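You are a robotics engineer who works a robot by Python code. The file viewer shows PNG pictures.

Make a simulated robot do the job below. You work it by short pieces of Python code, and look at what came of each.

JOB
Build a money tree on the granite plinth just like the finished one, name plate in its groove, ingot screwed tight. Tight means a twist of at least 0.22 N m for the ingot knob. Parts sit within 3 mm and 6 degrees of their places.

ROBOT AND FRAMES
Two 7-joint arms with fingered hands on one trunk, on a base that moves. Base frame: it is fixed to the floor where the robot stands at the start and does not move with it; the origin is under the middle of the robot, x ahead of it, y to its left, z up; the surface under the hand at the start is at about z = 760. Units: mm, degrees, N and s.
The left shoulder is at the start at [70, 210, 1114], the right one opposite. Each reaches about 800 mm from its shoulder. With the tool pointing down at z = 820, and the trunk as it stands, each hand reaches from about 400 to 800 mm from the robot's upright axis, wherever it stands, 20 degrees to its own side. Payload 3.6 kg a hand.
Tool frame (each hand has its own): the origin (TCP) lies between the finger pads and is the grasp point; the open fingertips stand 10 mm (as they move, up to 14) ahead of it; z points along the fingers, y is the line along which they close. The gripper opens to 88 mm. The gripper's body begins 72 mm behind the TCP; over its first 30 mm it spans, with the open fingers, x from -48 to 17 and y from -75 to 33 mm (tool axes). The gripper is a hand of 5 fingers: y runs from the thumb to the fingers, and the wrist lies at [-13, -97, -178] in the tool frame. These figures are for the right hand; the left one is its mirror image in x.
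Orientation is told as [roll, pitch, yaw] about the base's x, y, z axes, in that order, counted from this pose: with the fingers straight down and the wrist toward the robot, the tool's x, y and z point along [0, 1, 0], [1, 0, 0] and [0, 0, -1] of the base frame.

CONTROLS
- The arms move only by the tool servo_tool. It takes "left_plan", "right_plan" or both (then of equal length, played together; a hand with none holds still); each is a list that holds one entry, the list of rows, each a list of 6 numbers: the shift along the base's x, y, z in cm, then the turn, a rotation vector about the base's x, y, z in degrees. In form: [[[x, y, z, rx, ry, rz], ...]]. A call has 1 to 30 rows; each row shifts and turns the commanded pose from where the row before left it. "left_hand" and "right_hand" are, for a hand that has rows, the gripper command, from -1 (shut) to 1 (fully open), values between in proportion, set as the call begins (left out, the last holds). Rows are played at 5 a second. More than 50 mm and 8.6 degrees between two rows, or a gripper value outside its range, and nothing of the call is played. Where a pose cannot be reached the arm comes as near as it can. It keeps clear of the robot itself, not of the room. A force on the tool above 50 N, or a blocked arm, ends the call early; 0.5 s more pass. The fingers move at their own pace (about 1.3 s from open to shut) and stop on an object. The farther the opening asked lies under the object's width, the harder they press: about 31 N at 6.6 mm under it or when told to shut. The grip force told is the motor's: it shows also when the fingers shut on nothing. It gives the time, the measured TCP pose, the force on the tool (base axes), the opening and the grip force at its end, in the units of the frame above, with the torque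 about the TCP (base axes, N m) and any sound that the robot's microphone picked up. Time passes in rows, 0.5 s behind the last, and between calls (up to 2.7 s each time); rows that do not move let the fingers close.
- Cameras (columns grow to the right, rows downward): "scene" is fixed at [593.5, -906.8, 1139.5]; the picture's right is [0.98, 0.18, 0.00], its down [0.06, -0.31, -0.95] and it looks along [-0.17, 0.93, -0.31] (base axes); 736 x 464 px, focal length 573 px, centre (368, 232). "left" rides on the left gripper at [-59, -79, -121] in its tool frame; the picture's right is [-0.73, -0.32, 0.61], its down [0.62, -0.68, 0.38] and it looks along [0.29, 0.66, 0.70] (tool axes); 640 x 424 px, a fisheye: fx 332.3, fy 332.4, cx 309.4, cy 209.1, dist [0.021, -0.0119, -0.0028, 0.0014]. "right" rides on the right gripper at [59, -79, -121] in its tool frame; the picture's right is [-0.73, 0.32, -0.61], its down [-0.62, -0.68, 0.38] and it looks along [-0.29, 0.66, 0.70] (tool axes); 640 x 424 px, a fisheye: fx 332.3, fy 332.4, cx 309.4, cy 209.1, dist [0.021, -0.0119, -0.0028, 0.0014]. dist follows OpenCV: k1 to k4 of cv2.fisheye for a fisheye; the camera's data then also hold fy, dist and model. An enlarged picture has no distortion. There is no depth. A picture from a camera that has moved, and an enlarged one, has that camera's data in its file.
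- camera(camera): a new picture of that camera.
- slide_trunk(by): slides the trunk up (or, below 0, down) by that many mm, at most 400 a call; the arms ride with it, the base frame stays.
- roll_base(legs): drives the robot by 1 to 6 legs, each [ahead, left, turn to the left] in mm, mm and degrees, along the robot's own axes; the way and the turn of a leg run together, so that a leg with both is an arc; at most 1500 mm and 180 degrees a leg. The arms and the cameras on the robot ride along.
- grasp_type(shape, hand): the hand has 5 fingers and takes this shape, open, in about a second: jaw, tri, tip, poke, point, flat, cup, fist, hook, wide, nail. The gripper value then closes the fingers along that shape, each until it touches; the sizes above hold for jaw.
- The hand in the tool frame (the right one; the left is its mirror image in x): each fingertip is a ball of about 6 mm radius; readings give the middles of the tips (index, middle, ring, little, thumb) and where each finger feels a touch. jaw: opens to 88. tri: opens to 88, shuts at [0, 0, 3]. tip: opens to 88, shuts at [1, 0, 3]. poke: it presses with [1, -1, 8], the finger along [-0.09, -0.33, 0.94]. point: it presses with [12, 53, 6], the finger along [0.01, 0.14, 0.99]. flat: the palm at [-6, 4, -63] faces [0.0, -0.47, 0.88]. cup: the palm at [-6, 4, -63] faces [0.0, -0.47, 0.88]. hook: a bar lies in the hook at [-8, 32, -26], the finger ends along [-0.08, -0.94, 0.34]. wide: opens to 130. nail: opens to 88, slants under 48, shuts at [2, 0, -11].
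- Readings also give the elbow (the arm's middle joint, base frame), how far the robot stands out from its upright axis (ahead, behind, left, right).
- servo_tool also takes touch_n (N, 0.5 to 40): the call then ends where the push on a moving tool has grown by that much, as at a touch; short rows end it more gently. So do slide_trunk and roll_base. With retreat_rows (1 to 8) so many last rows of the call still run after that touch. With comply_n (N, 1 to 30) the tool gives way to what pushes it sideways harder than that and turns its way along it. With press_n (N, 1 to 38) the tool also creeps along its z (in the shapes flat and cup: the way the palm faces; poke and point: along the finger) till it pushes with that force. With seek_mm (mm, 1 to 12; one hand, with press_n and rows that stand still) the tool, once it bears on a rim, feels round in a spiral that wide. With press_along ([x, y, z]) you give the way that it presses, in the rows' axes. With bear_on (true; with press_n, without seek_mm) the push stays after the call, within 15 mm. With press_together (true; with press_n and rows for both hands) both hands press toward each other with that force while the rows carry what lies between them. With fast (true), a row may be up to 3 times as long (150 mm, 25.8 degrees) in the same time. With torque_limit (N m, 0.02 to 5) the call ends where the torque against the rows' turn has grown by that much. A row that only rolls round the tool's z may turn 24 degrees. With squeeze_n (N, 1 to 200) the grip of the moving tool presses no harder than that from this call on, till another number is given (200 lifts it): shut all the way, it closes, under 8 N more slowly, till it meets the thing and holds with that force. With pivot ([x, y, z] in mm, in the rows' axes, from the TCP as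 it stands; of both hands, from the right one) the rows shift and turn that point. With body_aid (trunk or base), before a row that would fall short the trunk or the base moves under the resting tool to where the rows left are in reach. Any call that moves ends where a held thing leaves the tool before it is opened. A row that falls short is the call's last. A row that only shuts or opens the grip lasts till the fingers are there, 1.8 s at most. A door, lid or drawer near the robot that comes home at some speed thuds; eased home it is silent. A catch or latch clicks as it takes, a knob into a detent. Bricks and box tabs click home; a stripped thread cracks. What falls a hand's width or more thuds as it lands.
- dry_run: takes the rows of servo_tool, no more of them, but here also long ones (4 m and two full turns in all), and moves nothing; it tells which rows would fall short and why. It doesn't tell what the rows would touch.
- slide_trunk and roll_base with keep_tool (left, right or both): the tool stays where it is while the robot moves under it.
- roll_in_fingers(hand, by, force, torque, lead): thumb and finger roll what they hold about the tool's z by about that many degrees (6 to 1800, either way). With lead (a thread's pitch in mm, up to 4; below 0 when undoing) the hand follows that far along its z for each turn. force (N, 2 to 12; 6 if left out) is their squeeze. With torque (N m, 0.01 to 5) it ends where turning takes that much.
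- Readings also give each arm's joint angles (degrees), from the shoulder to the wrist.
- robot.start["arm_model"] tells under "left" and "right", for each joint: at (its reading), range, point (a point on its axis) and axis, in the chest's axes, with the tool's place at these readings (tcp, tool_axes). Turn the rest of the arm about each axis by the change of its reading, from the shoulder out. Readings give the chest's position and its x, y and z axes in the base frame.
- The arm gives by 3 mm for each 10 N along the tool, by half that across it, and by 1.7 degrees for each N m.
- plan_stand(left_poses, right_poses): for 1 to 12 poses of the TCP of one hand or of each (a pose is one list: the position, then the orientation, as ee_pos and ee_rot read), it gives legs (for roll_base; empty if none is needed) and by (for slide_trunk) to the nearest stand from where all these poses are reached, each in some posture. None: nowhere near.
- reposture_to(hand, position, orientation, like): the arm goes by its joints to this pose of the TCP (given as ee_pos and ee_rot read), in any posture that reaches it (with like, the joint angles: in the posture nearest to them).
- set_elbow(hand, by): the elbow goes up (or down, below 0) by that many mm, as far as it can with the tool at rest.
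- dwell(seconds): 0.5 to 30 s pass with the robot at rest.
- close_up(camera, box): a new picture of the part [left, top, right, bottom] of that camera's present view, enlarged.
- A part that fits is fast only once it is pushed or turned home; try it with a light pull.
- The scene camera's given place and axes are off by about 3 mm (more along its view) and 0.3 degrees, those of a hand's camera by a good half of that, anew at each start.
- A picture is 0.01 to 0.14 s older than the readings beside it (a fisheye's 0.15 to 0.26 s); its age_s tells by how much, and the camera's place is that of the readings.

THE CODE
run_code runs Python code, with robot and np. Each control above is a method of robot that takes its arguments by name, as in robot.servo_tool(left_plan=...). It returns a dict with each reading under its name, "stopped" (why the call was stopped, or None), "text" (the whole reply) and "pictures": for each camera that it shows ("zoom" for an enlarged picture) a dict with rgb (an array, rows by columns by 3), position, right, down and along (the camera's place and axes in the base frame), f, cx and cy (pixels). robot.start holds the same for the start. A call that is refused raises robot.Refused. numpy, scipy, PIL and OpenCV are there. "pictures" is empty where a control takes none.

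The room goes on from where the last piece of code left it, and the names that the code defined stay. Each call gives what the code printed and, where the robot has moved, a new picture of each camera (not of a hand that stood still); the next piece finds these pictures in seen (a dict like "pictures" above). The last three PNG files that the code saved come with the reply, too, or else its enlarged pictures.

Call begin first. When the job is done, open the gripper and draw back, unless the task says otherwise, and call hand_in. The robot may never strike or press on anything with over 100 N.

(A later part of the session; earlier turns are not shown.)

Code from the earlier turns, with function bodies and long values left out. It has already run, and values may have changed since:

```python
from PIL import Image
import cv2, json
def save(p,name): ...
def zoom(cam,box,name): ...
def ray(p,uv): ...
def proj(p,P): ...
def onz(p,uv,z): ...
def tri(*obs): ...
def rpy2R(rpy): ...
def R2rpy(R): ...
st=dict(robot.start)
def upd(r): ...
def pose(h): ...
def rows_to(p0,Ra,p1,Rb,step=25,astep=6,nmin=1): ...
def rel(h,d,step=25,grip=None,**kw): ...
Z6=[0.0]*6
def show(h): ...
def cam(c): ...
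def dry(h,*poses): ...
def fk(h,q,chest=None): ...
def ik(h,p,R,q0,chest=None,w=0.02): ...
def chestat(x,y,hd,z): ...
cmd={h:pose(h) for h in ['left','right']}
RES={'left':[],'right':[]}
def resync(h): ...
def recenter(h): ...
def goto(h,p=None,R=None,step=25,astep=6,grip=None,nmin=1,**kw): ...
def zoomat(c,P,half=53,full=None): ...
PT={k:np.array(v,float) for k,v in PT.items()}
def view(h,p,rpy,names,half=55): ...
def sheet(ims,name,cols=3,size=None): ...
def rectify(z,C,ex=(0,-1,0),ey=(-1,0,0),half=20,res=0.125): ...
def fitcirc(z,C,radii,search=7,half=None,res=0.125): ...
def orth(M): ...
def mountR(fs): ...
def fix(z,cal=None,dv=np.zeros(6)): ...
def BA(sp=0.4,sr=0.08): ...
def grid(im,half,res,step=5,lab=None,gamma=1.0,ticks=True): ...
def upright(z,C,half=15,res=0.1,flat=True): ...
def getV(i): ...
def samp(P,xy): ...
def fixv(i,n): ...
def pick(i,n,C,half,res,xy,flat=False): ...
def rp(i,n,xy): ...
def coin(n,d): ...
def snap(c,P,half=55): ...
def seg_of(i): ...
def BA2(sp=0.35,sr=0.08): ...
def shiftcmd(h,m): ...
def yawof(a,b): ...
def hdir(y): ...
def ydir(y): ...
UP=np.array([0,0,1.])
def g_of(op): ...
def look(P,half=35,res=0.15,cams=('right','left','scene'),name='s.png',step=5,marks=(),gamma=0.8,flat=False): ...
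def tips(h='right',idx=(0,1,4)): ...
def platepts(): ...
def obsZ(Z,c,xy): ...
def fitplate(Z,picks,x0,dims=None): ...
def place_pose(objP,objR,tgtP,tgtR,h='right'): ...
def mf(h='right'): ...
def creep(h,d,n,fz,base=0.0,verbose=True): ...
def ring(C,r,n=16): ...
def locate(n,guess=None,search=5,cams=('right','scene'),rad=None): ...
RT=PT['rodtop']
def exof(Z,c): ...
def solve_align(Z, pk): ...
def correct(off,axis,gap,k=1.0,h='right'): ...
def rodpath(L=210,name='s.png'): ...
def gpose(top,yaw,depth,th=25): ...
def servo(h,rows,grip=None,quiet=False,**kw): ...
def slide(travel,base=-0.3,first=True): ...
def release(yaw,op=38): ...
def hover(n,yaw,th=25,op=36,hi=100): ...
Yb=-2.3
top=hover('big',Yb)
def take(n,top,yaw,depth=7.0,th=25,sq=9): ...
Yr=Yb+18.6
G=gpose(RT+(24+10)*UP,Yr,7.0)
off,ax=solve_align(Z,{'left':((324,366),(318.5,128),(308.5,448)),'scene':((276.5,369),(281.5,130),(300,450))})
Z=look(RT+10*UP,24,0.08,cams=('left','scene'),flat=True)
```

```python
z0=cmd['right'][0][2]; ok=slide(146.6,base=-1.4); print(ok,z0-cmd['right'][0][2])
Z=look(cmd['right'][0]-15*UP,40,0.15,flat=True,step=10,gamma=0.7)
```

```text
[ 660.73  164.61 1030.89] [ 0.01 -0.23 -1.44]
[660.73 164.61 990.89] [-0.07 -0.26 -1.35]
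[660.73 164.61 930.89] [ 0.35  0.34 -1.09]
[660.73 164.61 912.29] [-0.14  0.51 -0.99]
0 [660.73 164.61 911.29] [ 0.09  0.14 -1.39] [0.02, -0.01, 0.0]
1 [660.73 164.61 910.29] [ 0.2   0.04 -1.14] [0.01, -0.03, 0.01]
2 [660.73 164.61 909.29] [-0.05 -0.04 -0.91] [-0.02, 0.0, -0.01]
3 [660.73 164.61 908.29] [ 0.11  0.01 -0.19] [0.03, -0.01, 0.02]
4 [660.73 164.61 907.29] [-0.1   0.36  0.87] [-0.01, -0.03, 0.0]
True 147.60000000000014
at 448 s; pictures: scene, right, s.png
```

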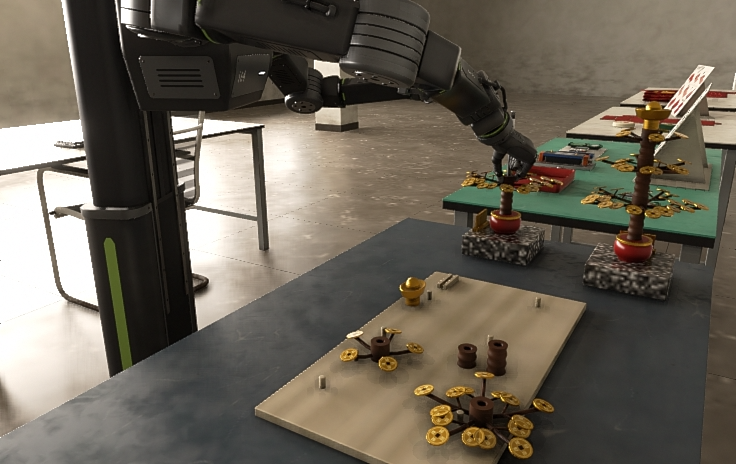

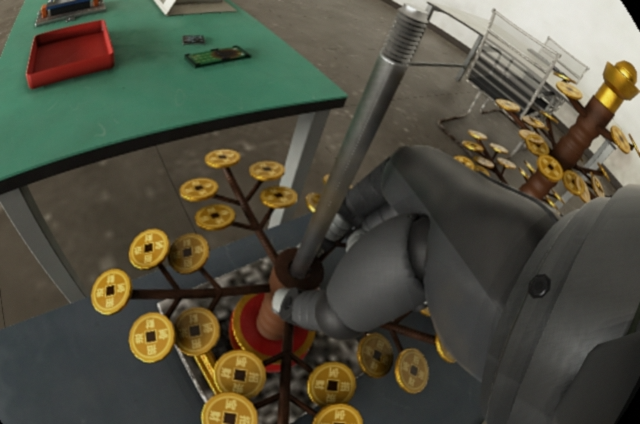

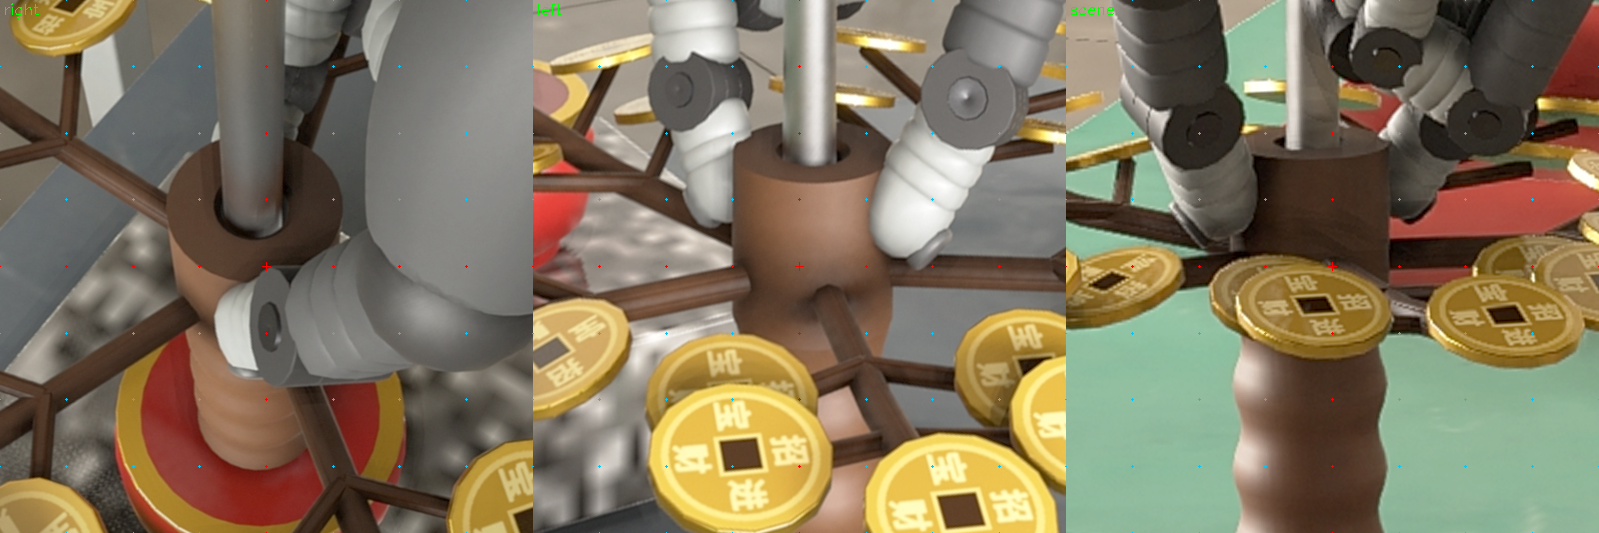

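```python
release(Yr,36)
goto('right',[660,20,980],rpy2R([25,0,15]),step=15)
Ym=20; top=hover('mid',Ym,op=36)
Z=look(PT['mid']+5*UP,50,0.18,marks=ring(PT['mid'],11.5)+tips(idx=(0,4)),step=100)
```

```text
right pos [674.4, 115.5, 948.2] rot [25.3, -1.3, 16.1] F [-0.1, -0.1, 0.5] T [-0.02, 0.03, -0.02] open 35.2 gf 0.0 q [86.7, 25.6, -103.0, 89.4, 57.7, -36.9, 79.3] t 454.7
mid scene [ 632.28 -294.48  805.97] d [-0.08 -0.23  0.  ] 2.16
right pos [630.9, -294.0, 824.2] rot [24.9, 0.2, 19.7] F [-0.1, 0.9, 0.2] T [-0.04, -0.01, -0.01] open 35.2 gf 0.1 q [58.2, 68.6, -89.3, 75.1, 136.3, -32.1, -36.2] t 465.9
[ 633.5  -295.06  825.62]
mid right [ 635.53 -294.61  805.97] d [ 3.17 -0.35  0.  ] 2.07
at 467 s; pictures: scene, right, s2.png, s.png
```

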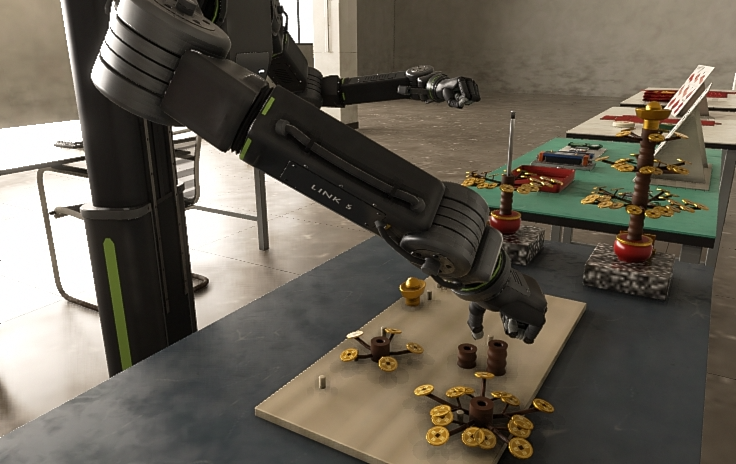

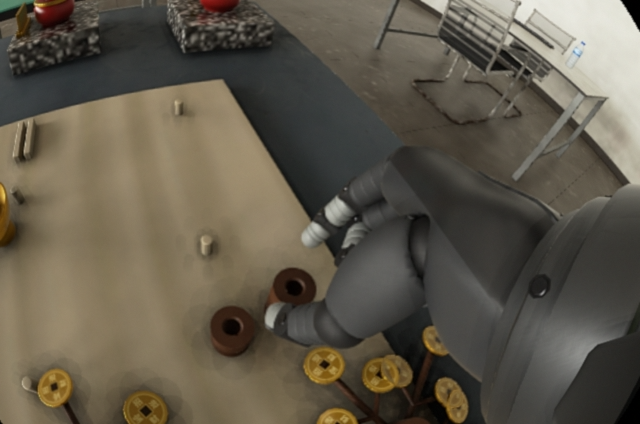

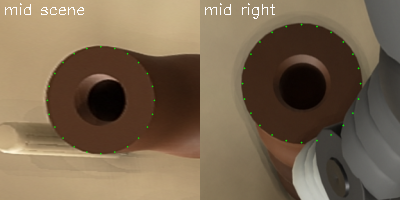

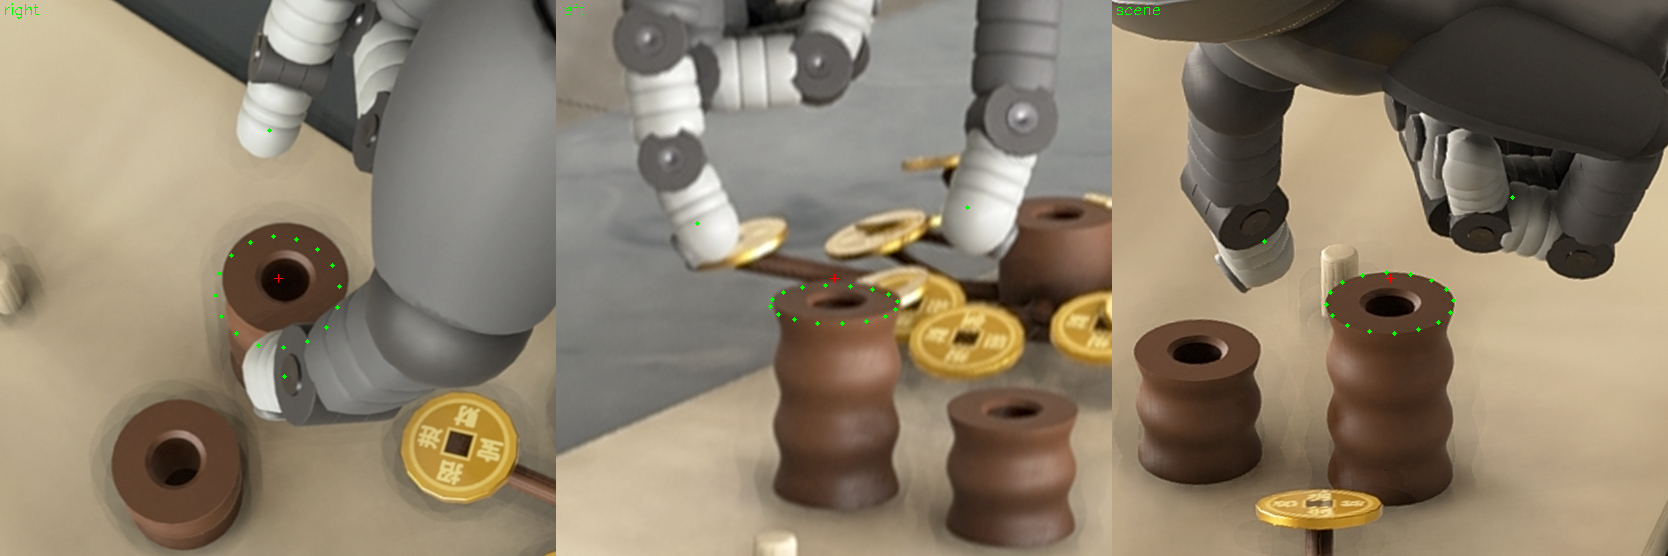

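```python
shiftcmd('right',np.array([0,0,-1.2,0,0,0])); ob,_=locate('mid',None,5,cams=('right',)); top=onz(*ob[0],PT['mid'][2])
ok=take('mid',top,Ym,depth=6.5,sq=8)
def carry(length,Yr,depth,th=25):
    r=rel('right',[0,0,22],step=3); upd(robot.dwell(seconds=0.6)); print('lifted',mf(),st['right_opening'],st.get('right_touch'))
    rel('right',[0,0,70],step=10)
    G=gpose(RT+(length+10)*UP,Yr,depth,th); p=cmd['right'][0]
    goto('right',[0.7*p[0]+0.3*G[0],0.7*p[1]+0.3*G[1],G[2]+25],step=16)
    goto('right',G+25*UP,rpy2R([th,0,Yr]),step=16); goto('right',G,step=5,touch_n=2.0); show('right')
if ok:
    Yr=22; carry(36,Yr,6.5)
    Z=look(RT+22*UP,30,0.1,cams=('left','scene'),flat=True); print(mf(),st['right_fingertips'])
```

```text
mid right [ 634.83 -294.78  805.97] d [ 2.48 -0.52  0.  ] 2.15
mid right [ 632.21 -295.06  805.97] d [-0.15 -0.8   0.  ] 2.17
right pos [633.9, -296.5, 802.1] rot [24.9, 0.1, 19.6] F [0.2, 0.5, -0.4] T [0.03, -0.03, 0.0] open 35.2 gf 0.0 q [54.5, 65.6, -87.0, 70.4, 138.8, -32.3, -40.6] t 470.5
before grip [-0.09  0.32  0.34]
right pos [633.8, -296.7, 801.7] rot [24.9, 0.1, 19.6] F [0.5, -0.2, -0.4] T [0.01, -0.01, 0.01] open 14.8 gf 8.5 q [54.4, 65.6, -87.0, 70.3, 138.9, -32.3, -40.7] t 473.7
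[[0.6, 11.3, 4.0], [-7.5, -1.3, -50.0], [-20.9, -4.8, -53.9], [-30.2, -5.4, -58.7], [0.1, -16.1, 1.6]] [[0.9, 8.2, 4.4], None, None, None, [0.1, -12.9, 2.1]] [-0.01  0.08  0.12]
lifted [0.24 0.02 0.13] 14.2 [[1.1, 8.0, 4.2], None, None, None, [0.3, -12.6, 1.8]]
right pos [660.4, 166.1, 1071.6] rot [25.1, 0.2, 21.8] F [-0.2, 0.0, -0.3] T [0.0, 0.01, 0.03] open 14.6 gf 7.9 q [95.8, 19.8, -92.9, 86.6, 77.0, -49.0, 65.2] t 489.0
[ 0.18  0.28 -0.44] [[0.6, 11.3, 4.0], [-7.5, -1.3, -50.0], [-21.8, -3.9, -55.2], [-30.8, -4.9, -60.4], [1.3, -17.0, 1.8]]
at 490 s; pictures: scene, right, s.png
```

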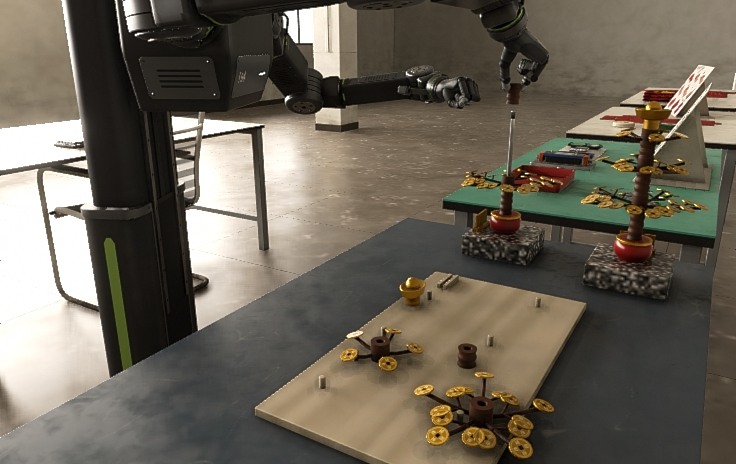

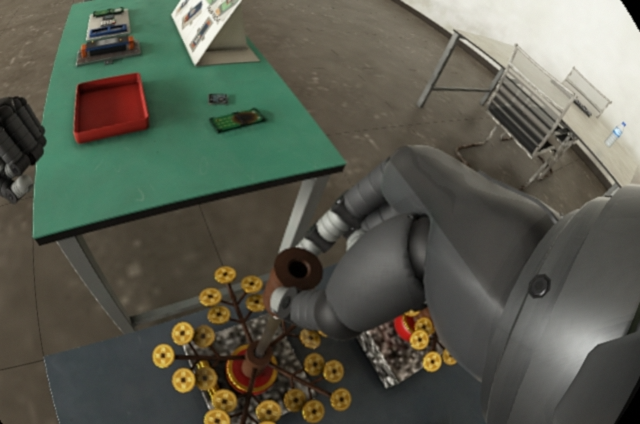

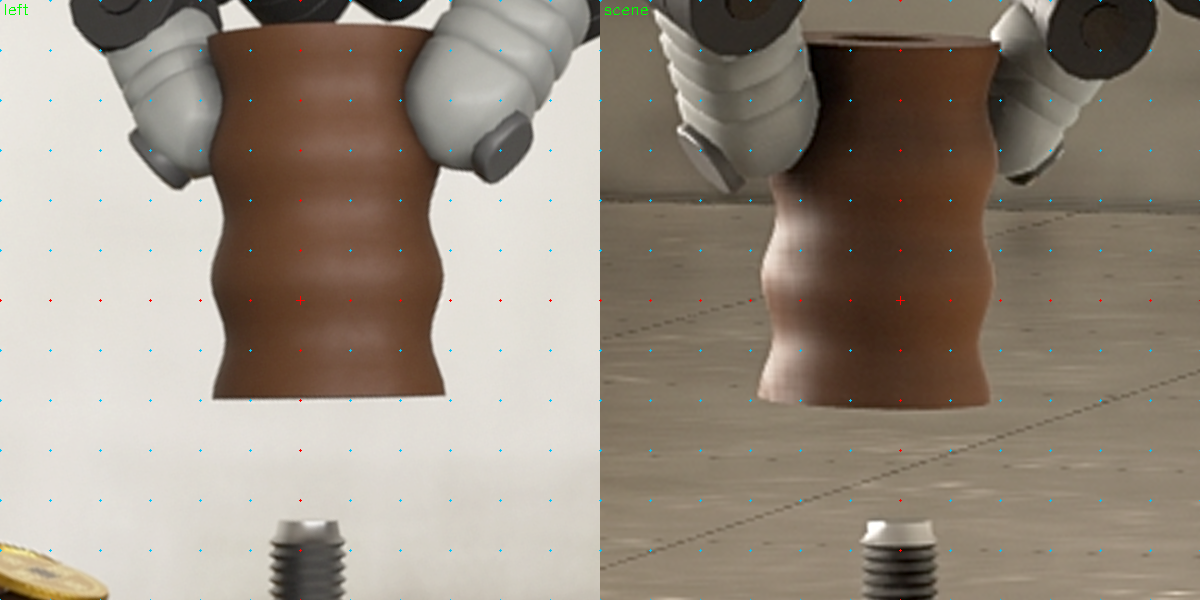

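```python
off,ax=solve_align(Z,{'left':((329,397),(324,37),(308,520)),'scene':((274.5,400),(284.5,40),(299.5,521))})
correct(off,ax,4.0)
Z=look(RT+14*UP,24,0.08,cams=('left','scene'),flat=True); show('right')
```

```text
offset [-2.52 -0.26] tilt deg [ 1.56 -0.63] gap [np.float64(12.299999999999955), np.float64(12.100000000000136)]
move [ 1.71  0.58 -8.11] [23.84 -1.21 22.01]
right pos [659.1, 165.6, 1063.7] rot [23.7, -1.2, 21.9] F [0.8, -0.3, -0.5] T [0.0, -0.03, -0.01] open 14.6 gf 7.7 q [95.4, 19.4, -93.8, 87.0, 74.0, -48.4, 66.5] t 491.1
at 491 s; pictures: scene, right, s.png
```

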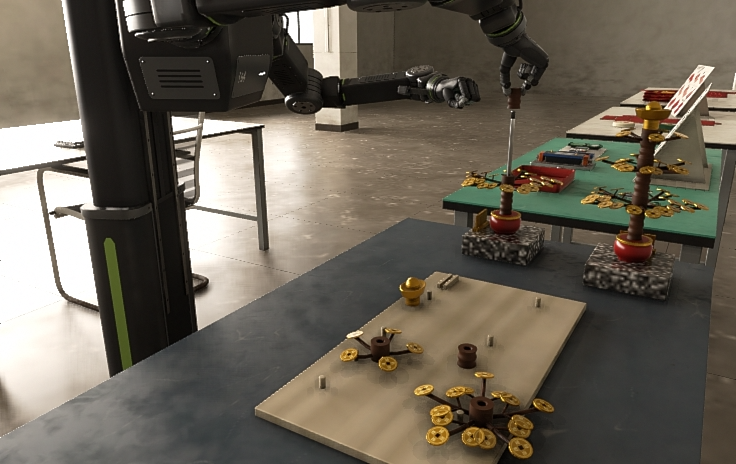

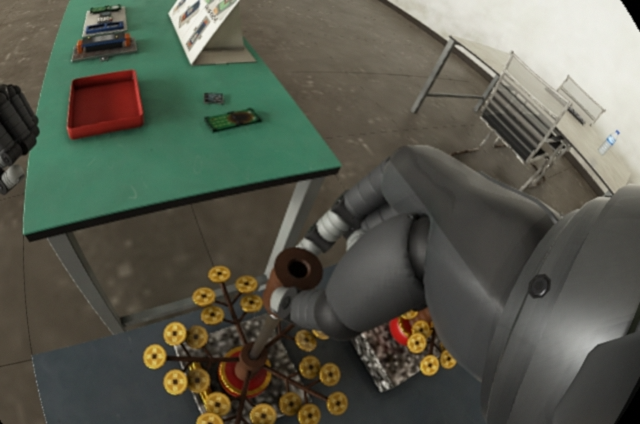

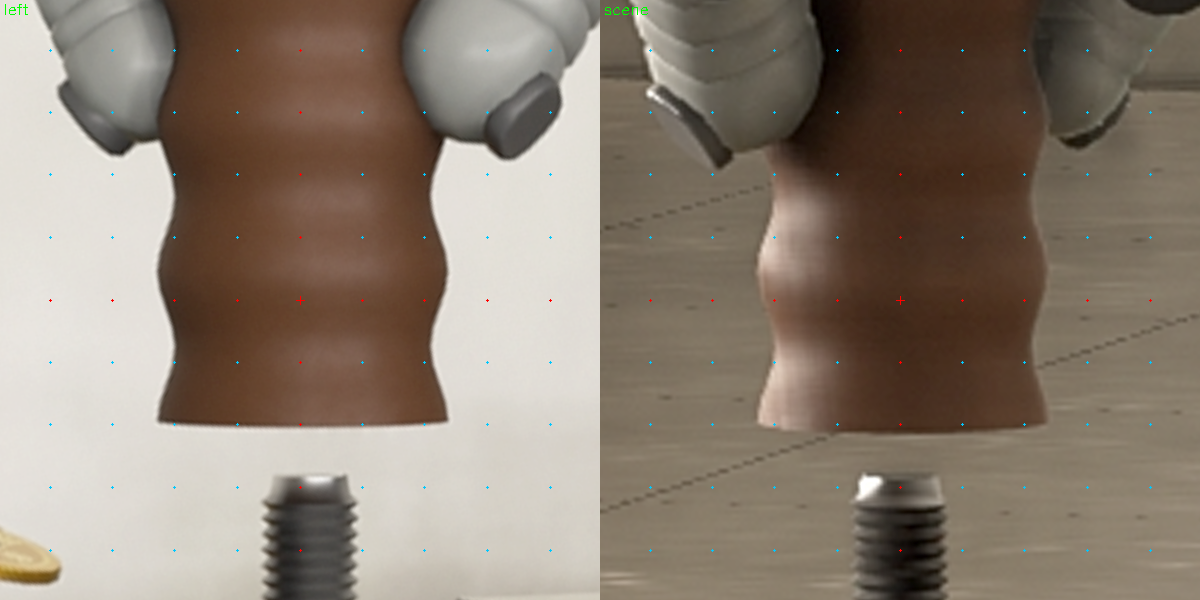

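```python
off,ax=solve_align(Z,{'left':((303,421),(303,270),(310.5,475)),'scene':((302,423),(302,270),(300,476))})
rel('right',[-0.8*off[0],-0.8*off[1],0])
z0=cmd['right'][0][2]; ok=slide(RT[2]+off[2]-910.3,base=-0.2); print(ok,z0-cmd['right'][0][2])
Z=look(cmd['right'][0]-20*UP,40,0.15,flat=True,step=10,gamma=0.7)
```

```text
offset [0.2  0.69] tilt deg [ 0. -0.] gap [np.float64(4.319999999999936), np.float64(4.239999999999782)]
[ 660.49  165.34 1039.37] [-0.09 -0.27 -0.2 ]
[660.49 165.34 999.37] [-0.46  0.02  0.07]
[660.49 165.34 943.86] [-0.29  0.13 -0.27]
0 [660.49 165.34 942.86] [-0.14  0.06  0.11] [0.02, 0.02, 0.0]
1 [660.49 165.34 941.86] [-0.21 -0.03 -0.11] [-0.01, -0.02, -0.03]
2 [660.49 165.34 940.86] [ 0.04 -0.11 -0.3 ] [0.02, -0.07, 0.02]
3 [660.49 165.34 939.86] [-0.38  0.14  1.54] [0.0, 0.01, -0.03]
True 123.51327509709404
at 509 s; pictures: scene, right, s.png
```

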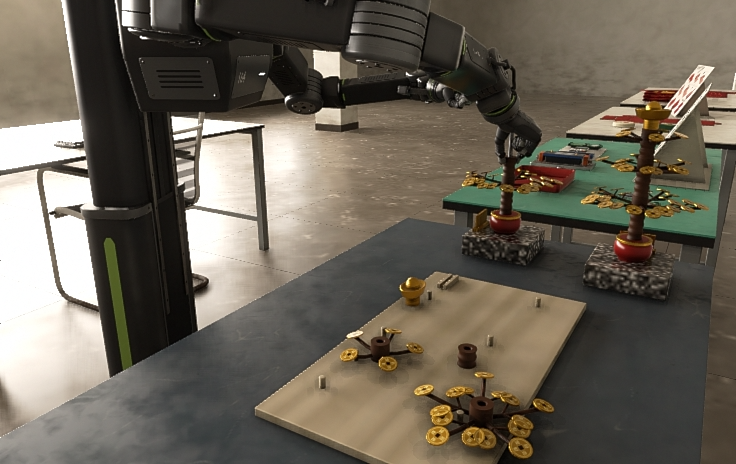

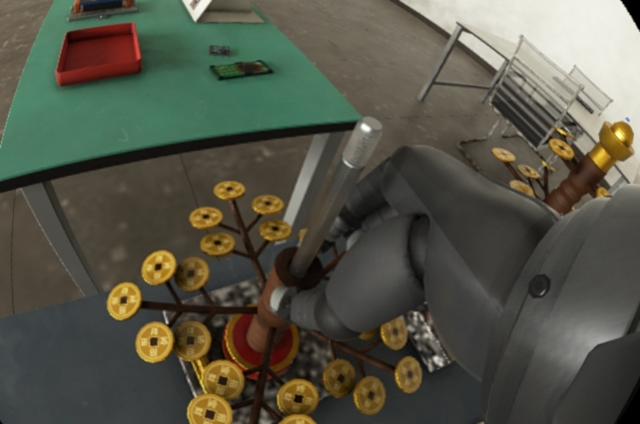

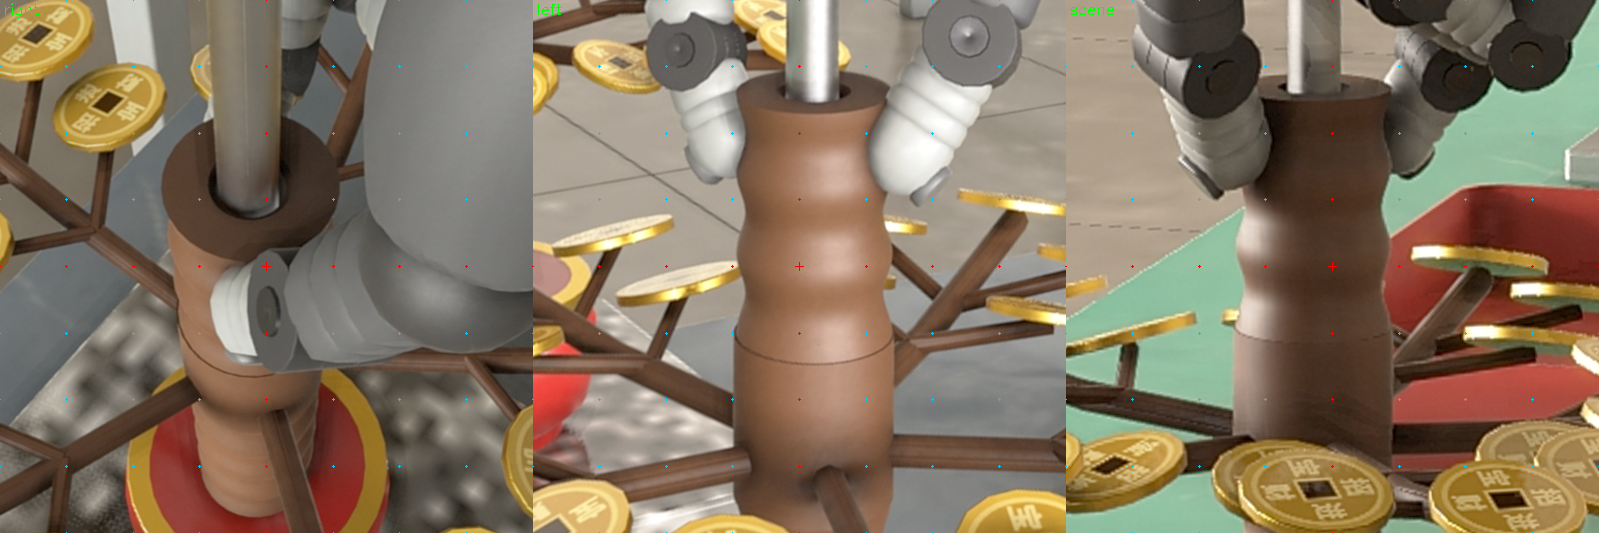

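```python
release(Yr,36)
goto('right',[650,0,1000],rpy2R([25,0,10]),step=15)
ims=[]
for n,vs in [('midt',[1,2,3,18]),('small',[1,2,3,19])]:
    for i in vs:
        im,P=rectify(fixv(i,n),PT[n]-10*UP,half=45,res=0.25); ims.append(grid(im,45,0.25,10,lab=n+str(i),gamma=0.7))
sheet(ims,'s.png',cols=4)
for yaw in [-38.7]:
    print(dry('right',(PT['midt']+100*UP,rpy2R([25,0,yaw])),(PT['midt']-4*UP,rpy2R([25,0,yaw])),([620,-230,1085],rpy2R([25,0,yaw])),(RT+55*UP,rpy2R([25,0,yaw+19])),(RT-62*UP,rpy2R([25,0,yaw+19])))['text'][:300])
    print(dry('right',(PT['midt']+100*UP,rpy2R([25,0,yaw])),(PT['midt']-4*UP,rpy2R([25,0,yaw])),([620,-230,1085],rpy2R([25,0,yaw])),(RT+55*UP,rpy2R([25,0,yaw+91])),(RT-62*UP,rpy2R([25,0,yaw+91])))['text'][:300])
```

```text
right pos [680.1, 116.1, 983.0] rot [23.7, -1.2, 21.9] F [-0.5, -0.3, -0.4] T [0.02, 0.04, 0.03] open 37.1 gf 0.0 q [89.4, 25.5, -100.1, 86.9, 71.0, -38.3, 62.8] t 515.5
every row is in reach
right fingertips at the last pose, as now bent (base frame): [[680.0, 160.0, 964.0], [647.0, 146.0, 1000.0], [638.0, 132.0, 1000.0], [635.0, 123.0, 1001.0], [634.0, 176.0, 965.0]]
every row is in reach
right fingertips at the last pose, as now bent (base frame): [[671.0, 187.0, 964.0], [674.0, 150.0, 1000.0], [684.0, 138.0, 1000.0], [693.0, 132.0, 1001.0], [641.0, 148.0, 965.0]]
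at 518 s; pictures: scene, right, s.png
```

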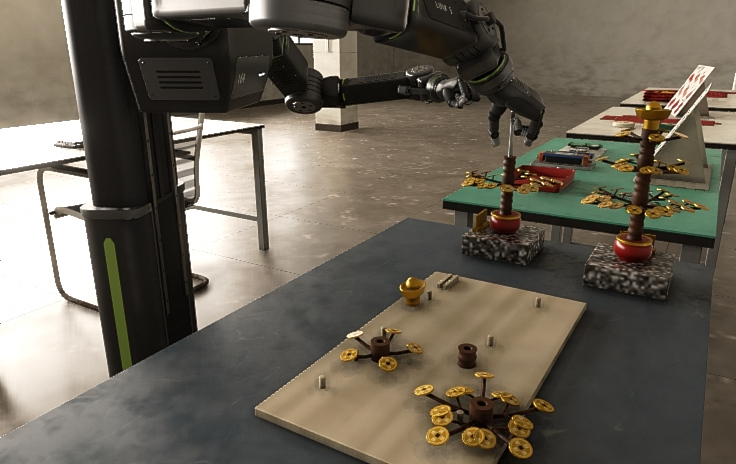

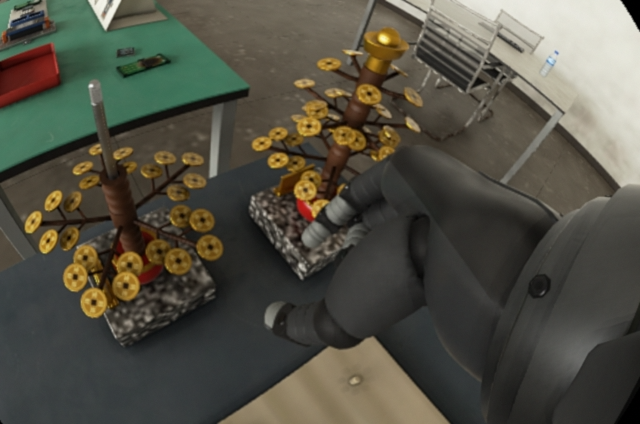

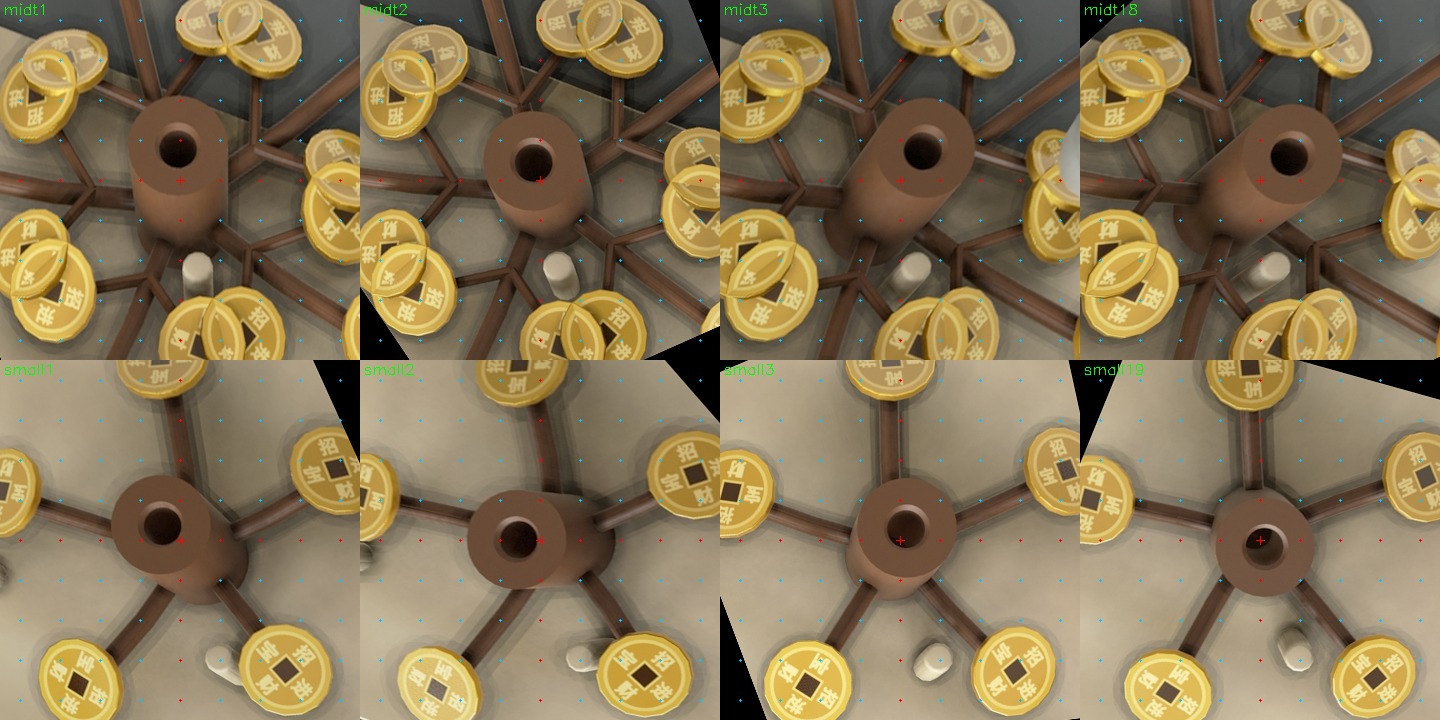

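```python
Yt=-33; top=hover('midt',Yt,op=32)
Z=look(PT['midt']+5*UP,50,0.18,cams=('right','scene'),marks=ring(PT['midt'],12)+tips(idx=(0,4)),step=100); print(np.array(RES['right'])[-3:])
```

```text
midt scene [ 614.14 -398.9   793.87] d [ 0.   -0.07  0.  ] 2.1
right pos [613.6, -399.9, 815.3] rot [25.2, 0.1, -33.0] F [0.2, -0.1, 0.4] T [0.02, 0.04, 0.03] open 29.2 gf 0.0 q [57.7, 81.3, -97.9, 91.8, 22.7, -17.4, 112.9] t 528.1
[ 614.19 -400.22  813.52]
midt right [ 614.39 -400.43  793.87] d [ 0.25 -1.6   0.  ] 1.43
[[-0.4  -0.9   0.7  -0.15  0.28  0.  ]
 [-1.64  1.33  1.43  0.22 -0.03 -0.  ]
 [-0.59  0.32  1.78  0.22 -0.03 -0.  ]]
at 529 s; pictures: scene, right, s2.png, s.png
```

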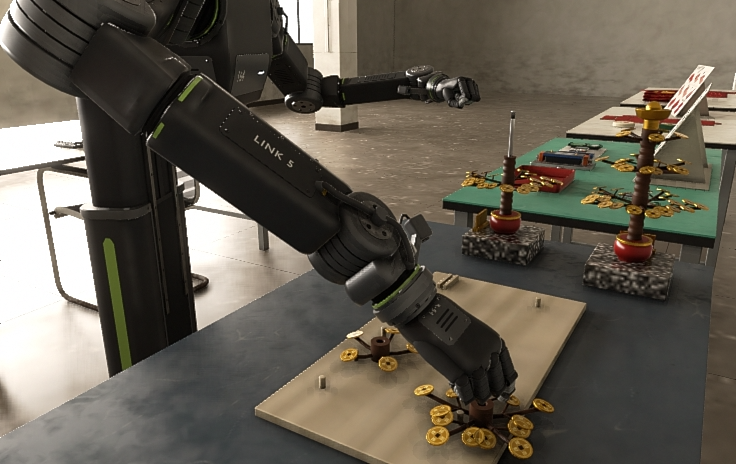

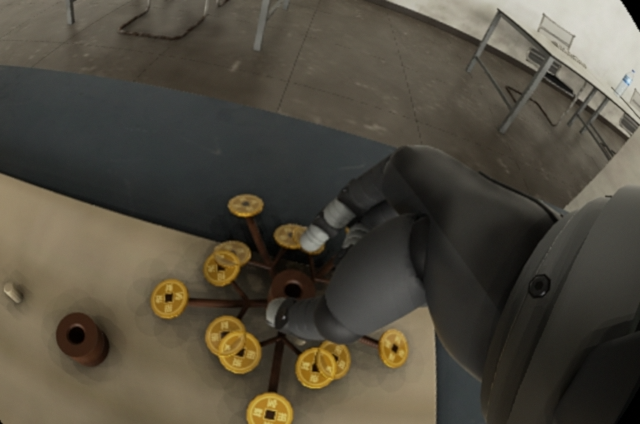

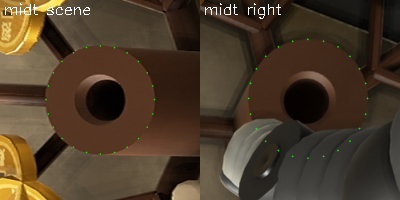

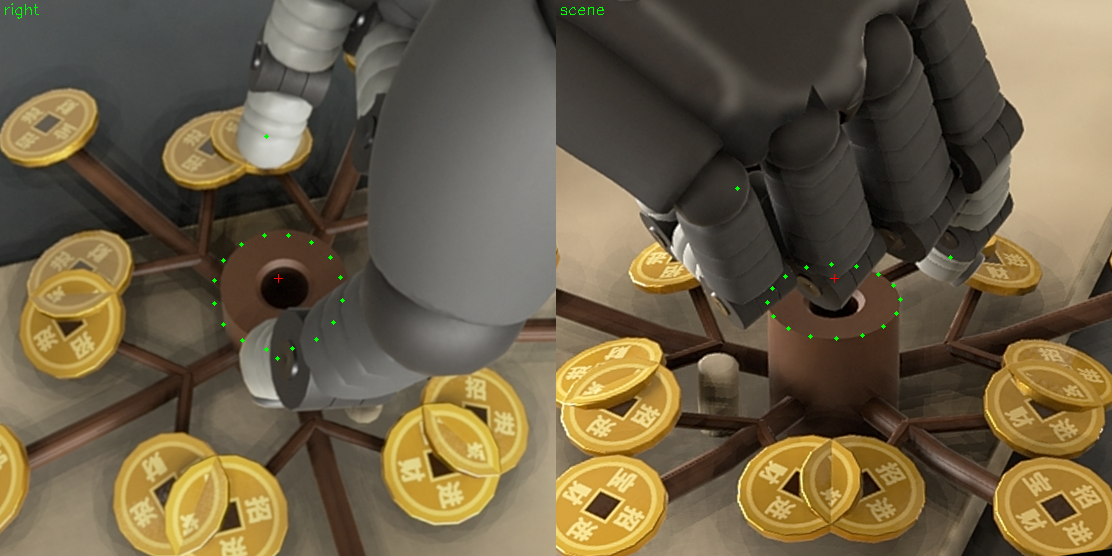

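```python
print(st['right_fingertips'],st['right_opening'])
shiftcmd('right',np.array([0,0,1.0,0,0,0])); ob,_=locate('midt',None,5,cams=('right',)); top=onz(*ob[0],PT['midt'][2])
ok=take('midt',top,Yt,depth=6.8,sq=9)
Z=look(PT['midt']-5*UP,45,0.16,cams=('right','scene'),marks=ring(PT['midt'],12)+tips(idx=(0,4)),step=100)
```

```text
[[0.8, 22.2, 4.0], [-6.9, -4.1, -39.7], [-21.0, -5.9, -46.3], [-29.7, -5.6, -51.0], [0.7, -21.5, 3.2]] 29.2
midt right [ 614.89 -400.78  793.87] d [ 0.75 -1.95  0.  ] 1.42
midt right [ 614.19 -398.28  793.87] d [0.05 0.55 0.  ] 1.39
right pos [613.6, -402.4, 790.2] rot [25.2, 0.2, -32.9] F [0.3, 0.1, 0.8] T [0.0, 0.0, 0.02] open 29.2 gf 0.2 q [52.0, 78.4, -94.8, 87.4, 15.3, -15.3, 119.9] t 532.8
before grip [0.12 0.32 0.49]
right pos [613.7, -402.7, 789.9] rot [25.2, 0.1, -33.0] F [-0.9, 0.6, -0.7] T [0.03, 0.01, 0.0] open 16.1 gf 9.5 q [51.9, 78.3, -94.7, 87.4, 15.1, -15.3, 120.1] t 535.2
[[-0.2, 12.4, 2.6], [-6.4, -2.6, -48.3], [-21.6, -6.4, -53.4], [-29.6, -5.8, -58.6], [-0.4, -16.4, 1.9]] [[0.1, 8.6, 2.8], None, None, None, [-0.4, -11.7, 1.5]] [-0.07  0.02  0.17]
at 536 s; pictures: scene, right, s.png
```

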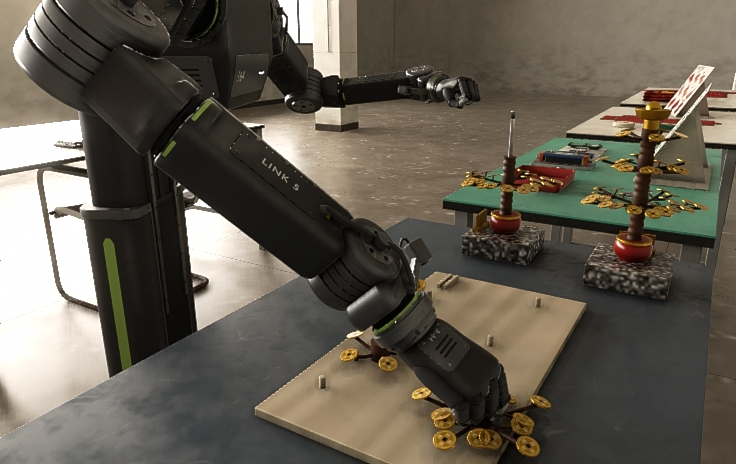

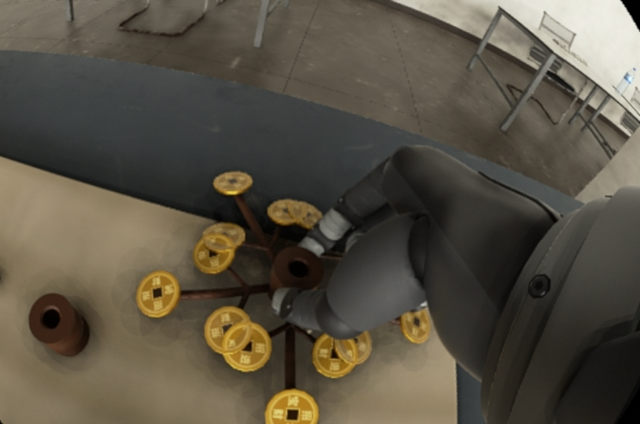

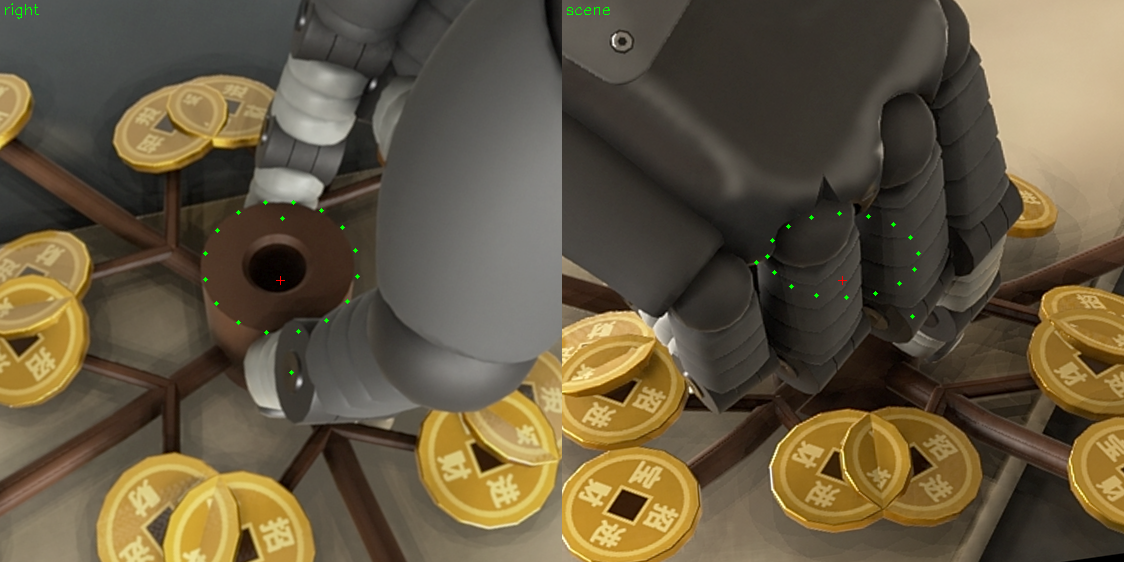

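```python
def azim(top,r,c='right',name=None):
    f=cam(c); f['cam']=c
    if c!='scene': f['cmd']=cmd[c]
    zf=fix(f); half=r+20; res=0.25; im,P=rectify(zf,np.array(top)-6.4*UP,half=half,res=res); n=im.shape[0]; c0=(n-1)/2
    g=im.astype(np.float32); y=np.clip(g[...,0]+g[...,1]-2*g[...,2],0,None); gold=(y>110).astype(np.float32)
    k=np.zeros((81,81),np.float32); X,Y=np.meshgrid(np.arange(81)-40,np.arange(81)-40); rr=np.hypot(X,Y)*res
    k[(rr>4.5)&(rr<9)]=1; k/=k.sum(); k2=(rr<1.8).astype(np.float32); k2/=k2.sum()
    S=cv2.filter2D(y,-1,k)-cv2.filter2D(y,-1,k2); S*=(cv2.filter2D(gold,-1,k)>0.6)
    X,Y=np.meshgrid(np.arange(n)-c0,np.arange(n)-c0); RR=np.hypot(X,Y)*res; S[np.abs(RR-r)>5]=0; out=[]; o=im.copy()
    for _ in range(5):
        i=np.unravel_index(S.argmax(),S.shape)
        if S[i]<25: break
        dx,dy=-(i[0]-c0)*res,-(i[1]-c0)*res; out.append((np.degrees(np.arctan2(dy,dx))%72,np.hypot(dx,dy),S[i])); cv2.circle(o,(int(i[1]),int(i[0])),6,(0,255,0),2); cv2.circle(S,(int(i[1]),int(i[0])),60,0,-1)
    if name: Image.fromarray(o).resize((450,450)).save(name)
    print(np.array(out)); a=np.array([x[0] for x in out]); return np.degrees(np.angle(np.exp(1j*np.radians(a*5)).mean()))/5%72
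a=azim(PT['midt'],65,name='s2.png'); TGT={'big':70.3,'midt':34.3,'small':70.3}
Yr=Yt+(TGT['midt']-a+36)%72-36; print(a,Yr)
print(dry('right',(PT['midt']+100*UP,rpy2R([25,0,Yt])),([620,-230,1085],rpy2R([25,0,Yt])),(RT+55*UP,rpy2R([25,0,Yr])),(RT-62*UP,rpy2R([25,0,Yr])))['text'][:300])
```

```text
[[ 21.38  65.74 141.96]
 [ 21.62  64.91 107.79]
 [ 21.87  65.1   74.78]
 [ 22.59  65.39  74.6 ]]
21.863928667130573 -20.563928667130575
every row is in reach
right fingertips at the last pose, as now bent (base frame): [[670.0, 164.0, 964.0], [646.0, 143.0, 1008.0], [638.0, 130.0, 1007.0], [635.0, 119.0, 1007.0], [643.0, 174.0, 965.0]]
at 536 s; pictures: scene, s2.png
```

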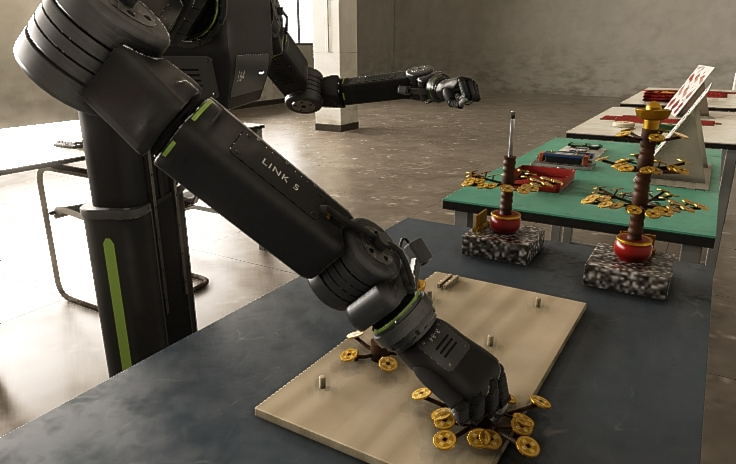

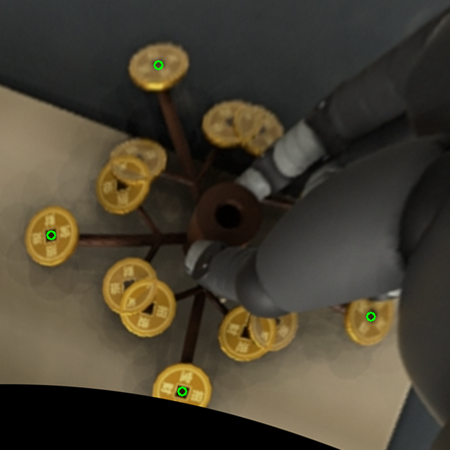

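```python
Yr=Yr+72; carry(24,Yr,6.8)
Z=look(RT+15*UP,30,0.1,cams=('left','scene'),flat=True); print(mf(),st['right_fingertips'])
```

```text
lifted [ 0.04  0.02 -0.54] 16.3 [[0.1, 9.7, 2.7], None, None, None, [-0.9, -12.2, 2.3]]
right pos [660.8, 166.4, 1058.9] rot [25.2, 0.1, 51.4] F [-0.5, 0.6, -0.2] T [-0.02, -0.03, -0.01] open 15.3 gf 9.2 q [81.2, 13.8, -72.4, 68.0, 94.8, -61.1, 10.5] t 553.1
[-0.44  0.16 -0.95] [[0.3, 11.7, 2.9], [-7.2, -1.4, -49.1], [-20.4, -3.9, -54.6], [-30.8, -4.1, -60.4], [-1.2, -17.7, 3.5]]
at 554 s; pictures: scene, right, s.png
```

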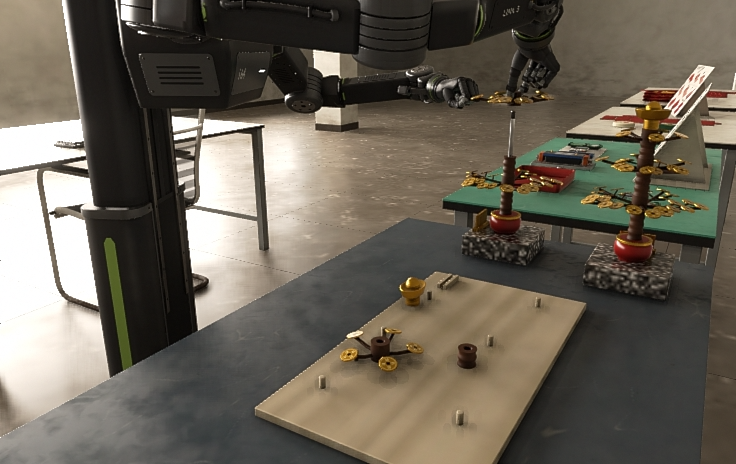

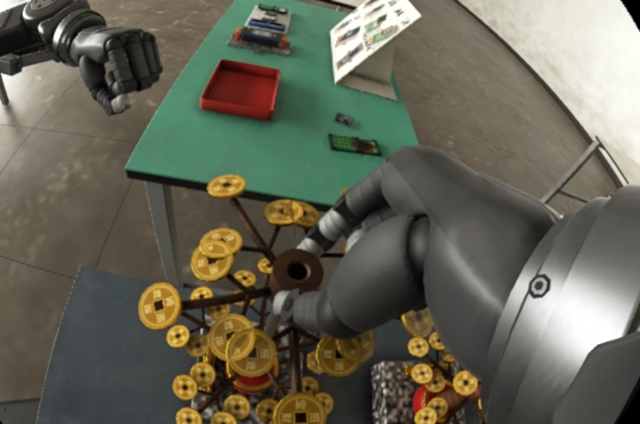

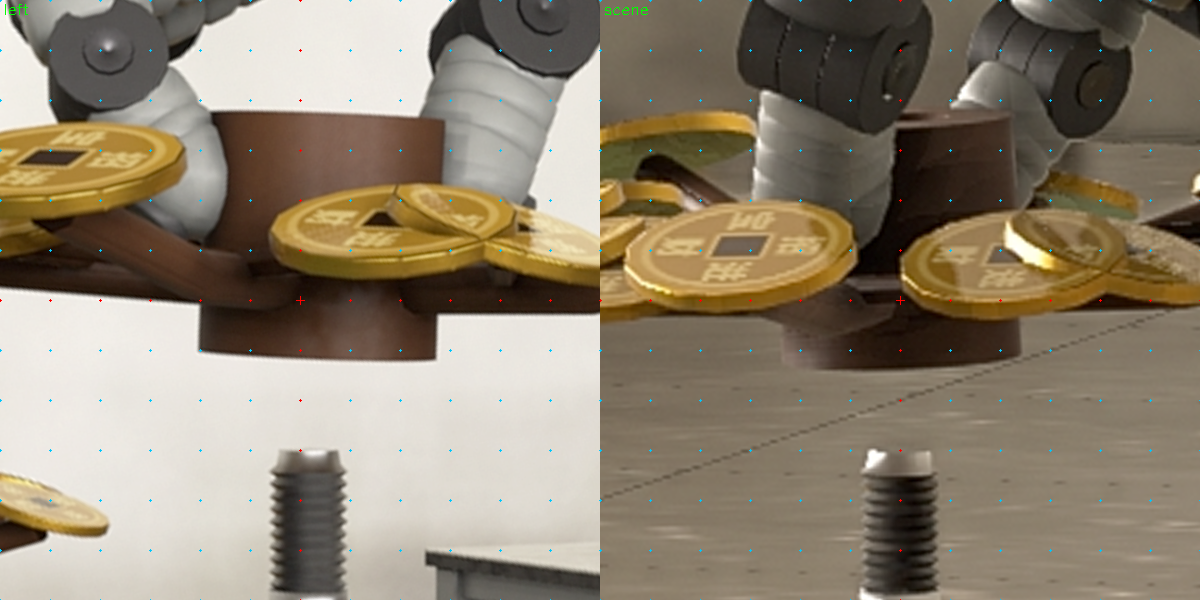

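```python
off,ax=solve_align(Z,{'left':((317.5,354),(327,116),(308.5,450)),'scene':((301.5,358),(290.5,120),(299.5,451))})
correct(off,ax,4.0)
Z=look(RT+10*UP,24,0.08,cams=('left','scene'),flat=True); show('right')
a=azim(RT+28*UP,65,name='s2.png'); print(a)
```

```text
offset [ 0.11 -1.54] tilt deg [-2.67 -0.36] gap [np.float64(9.599999999999909), np.float64(9.300000000000182)]
move [ 0.83  1.66 -5.54] [26.86  1.95 51.47]
right pos [661.4, 167.2, 1053.4] rot [26.8, 2.1, 51.4] F [-1.1, -0.7, -0.8] T [0.0, -0.01, 0.02] open 16.2 gf 9.1 q [81.1, 12.0, -72.1, 64.3, 96.5, -63.1, 9.4] t 555.3
[[ 33.52  66.44 157.44]
 [ 35.56  67.52  92.25]
 [ 34.93  63.88  70.36]]
34.67017786877704
at 555 s; pictures: scene, right, s.png, s2.png
```

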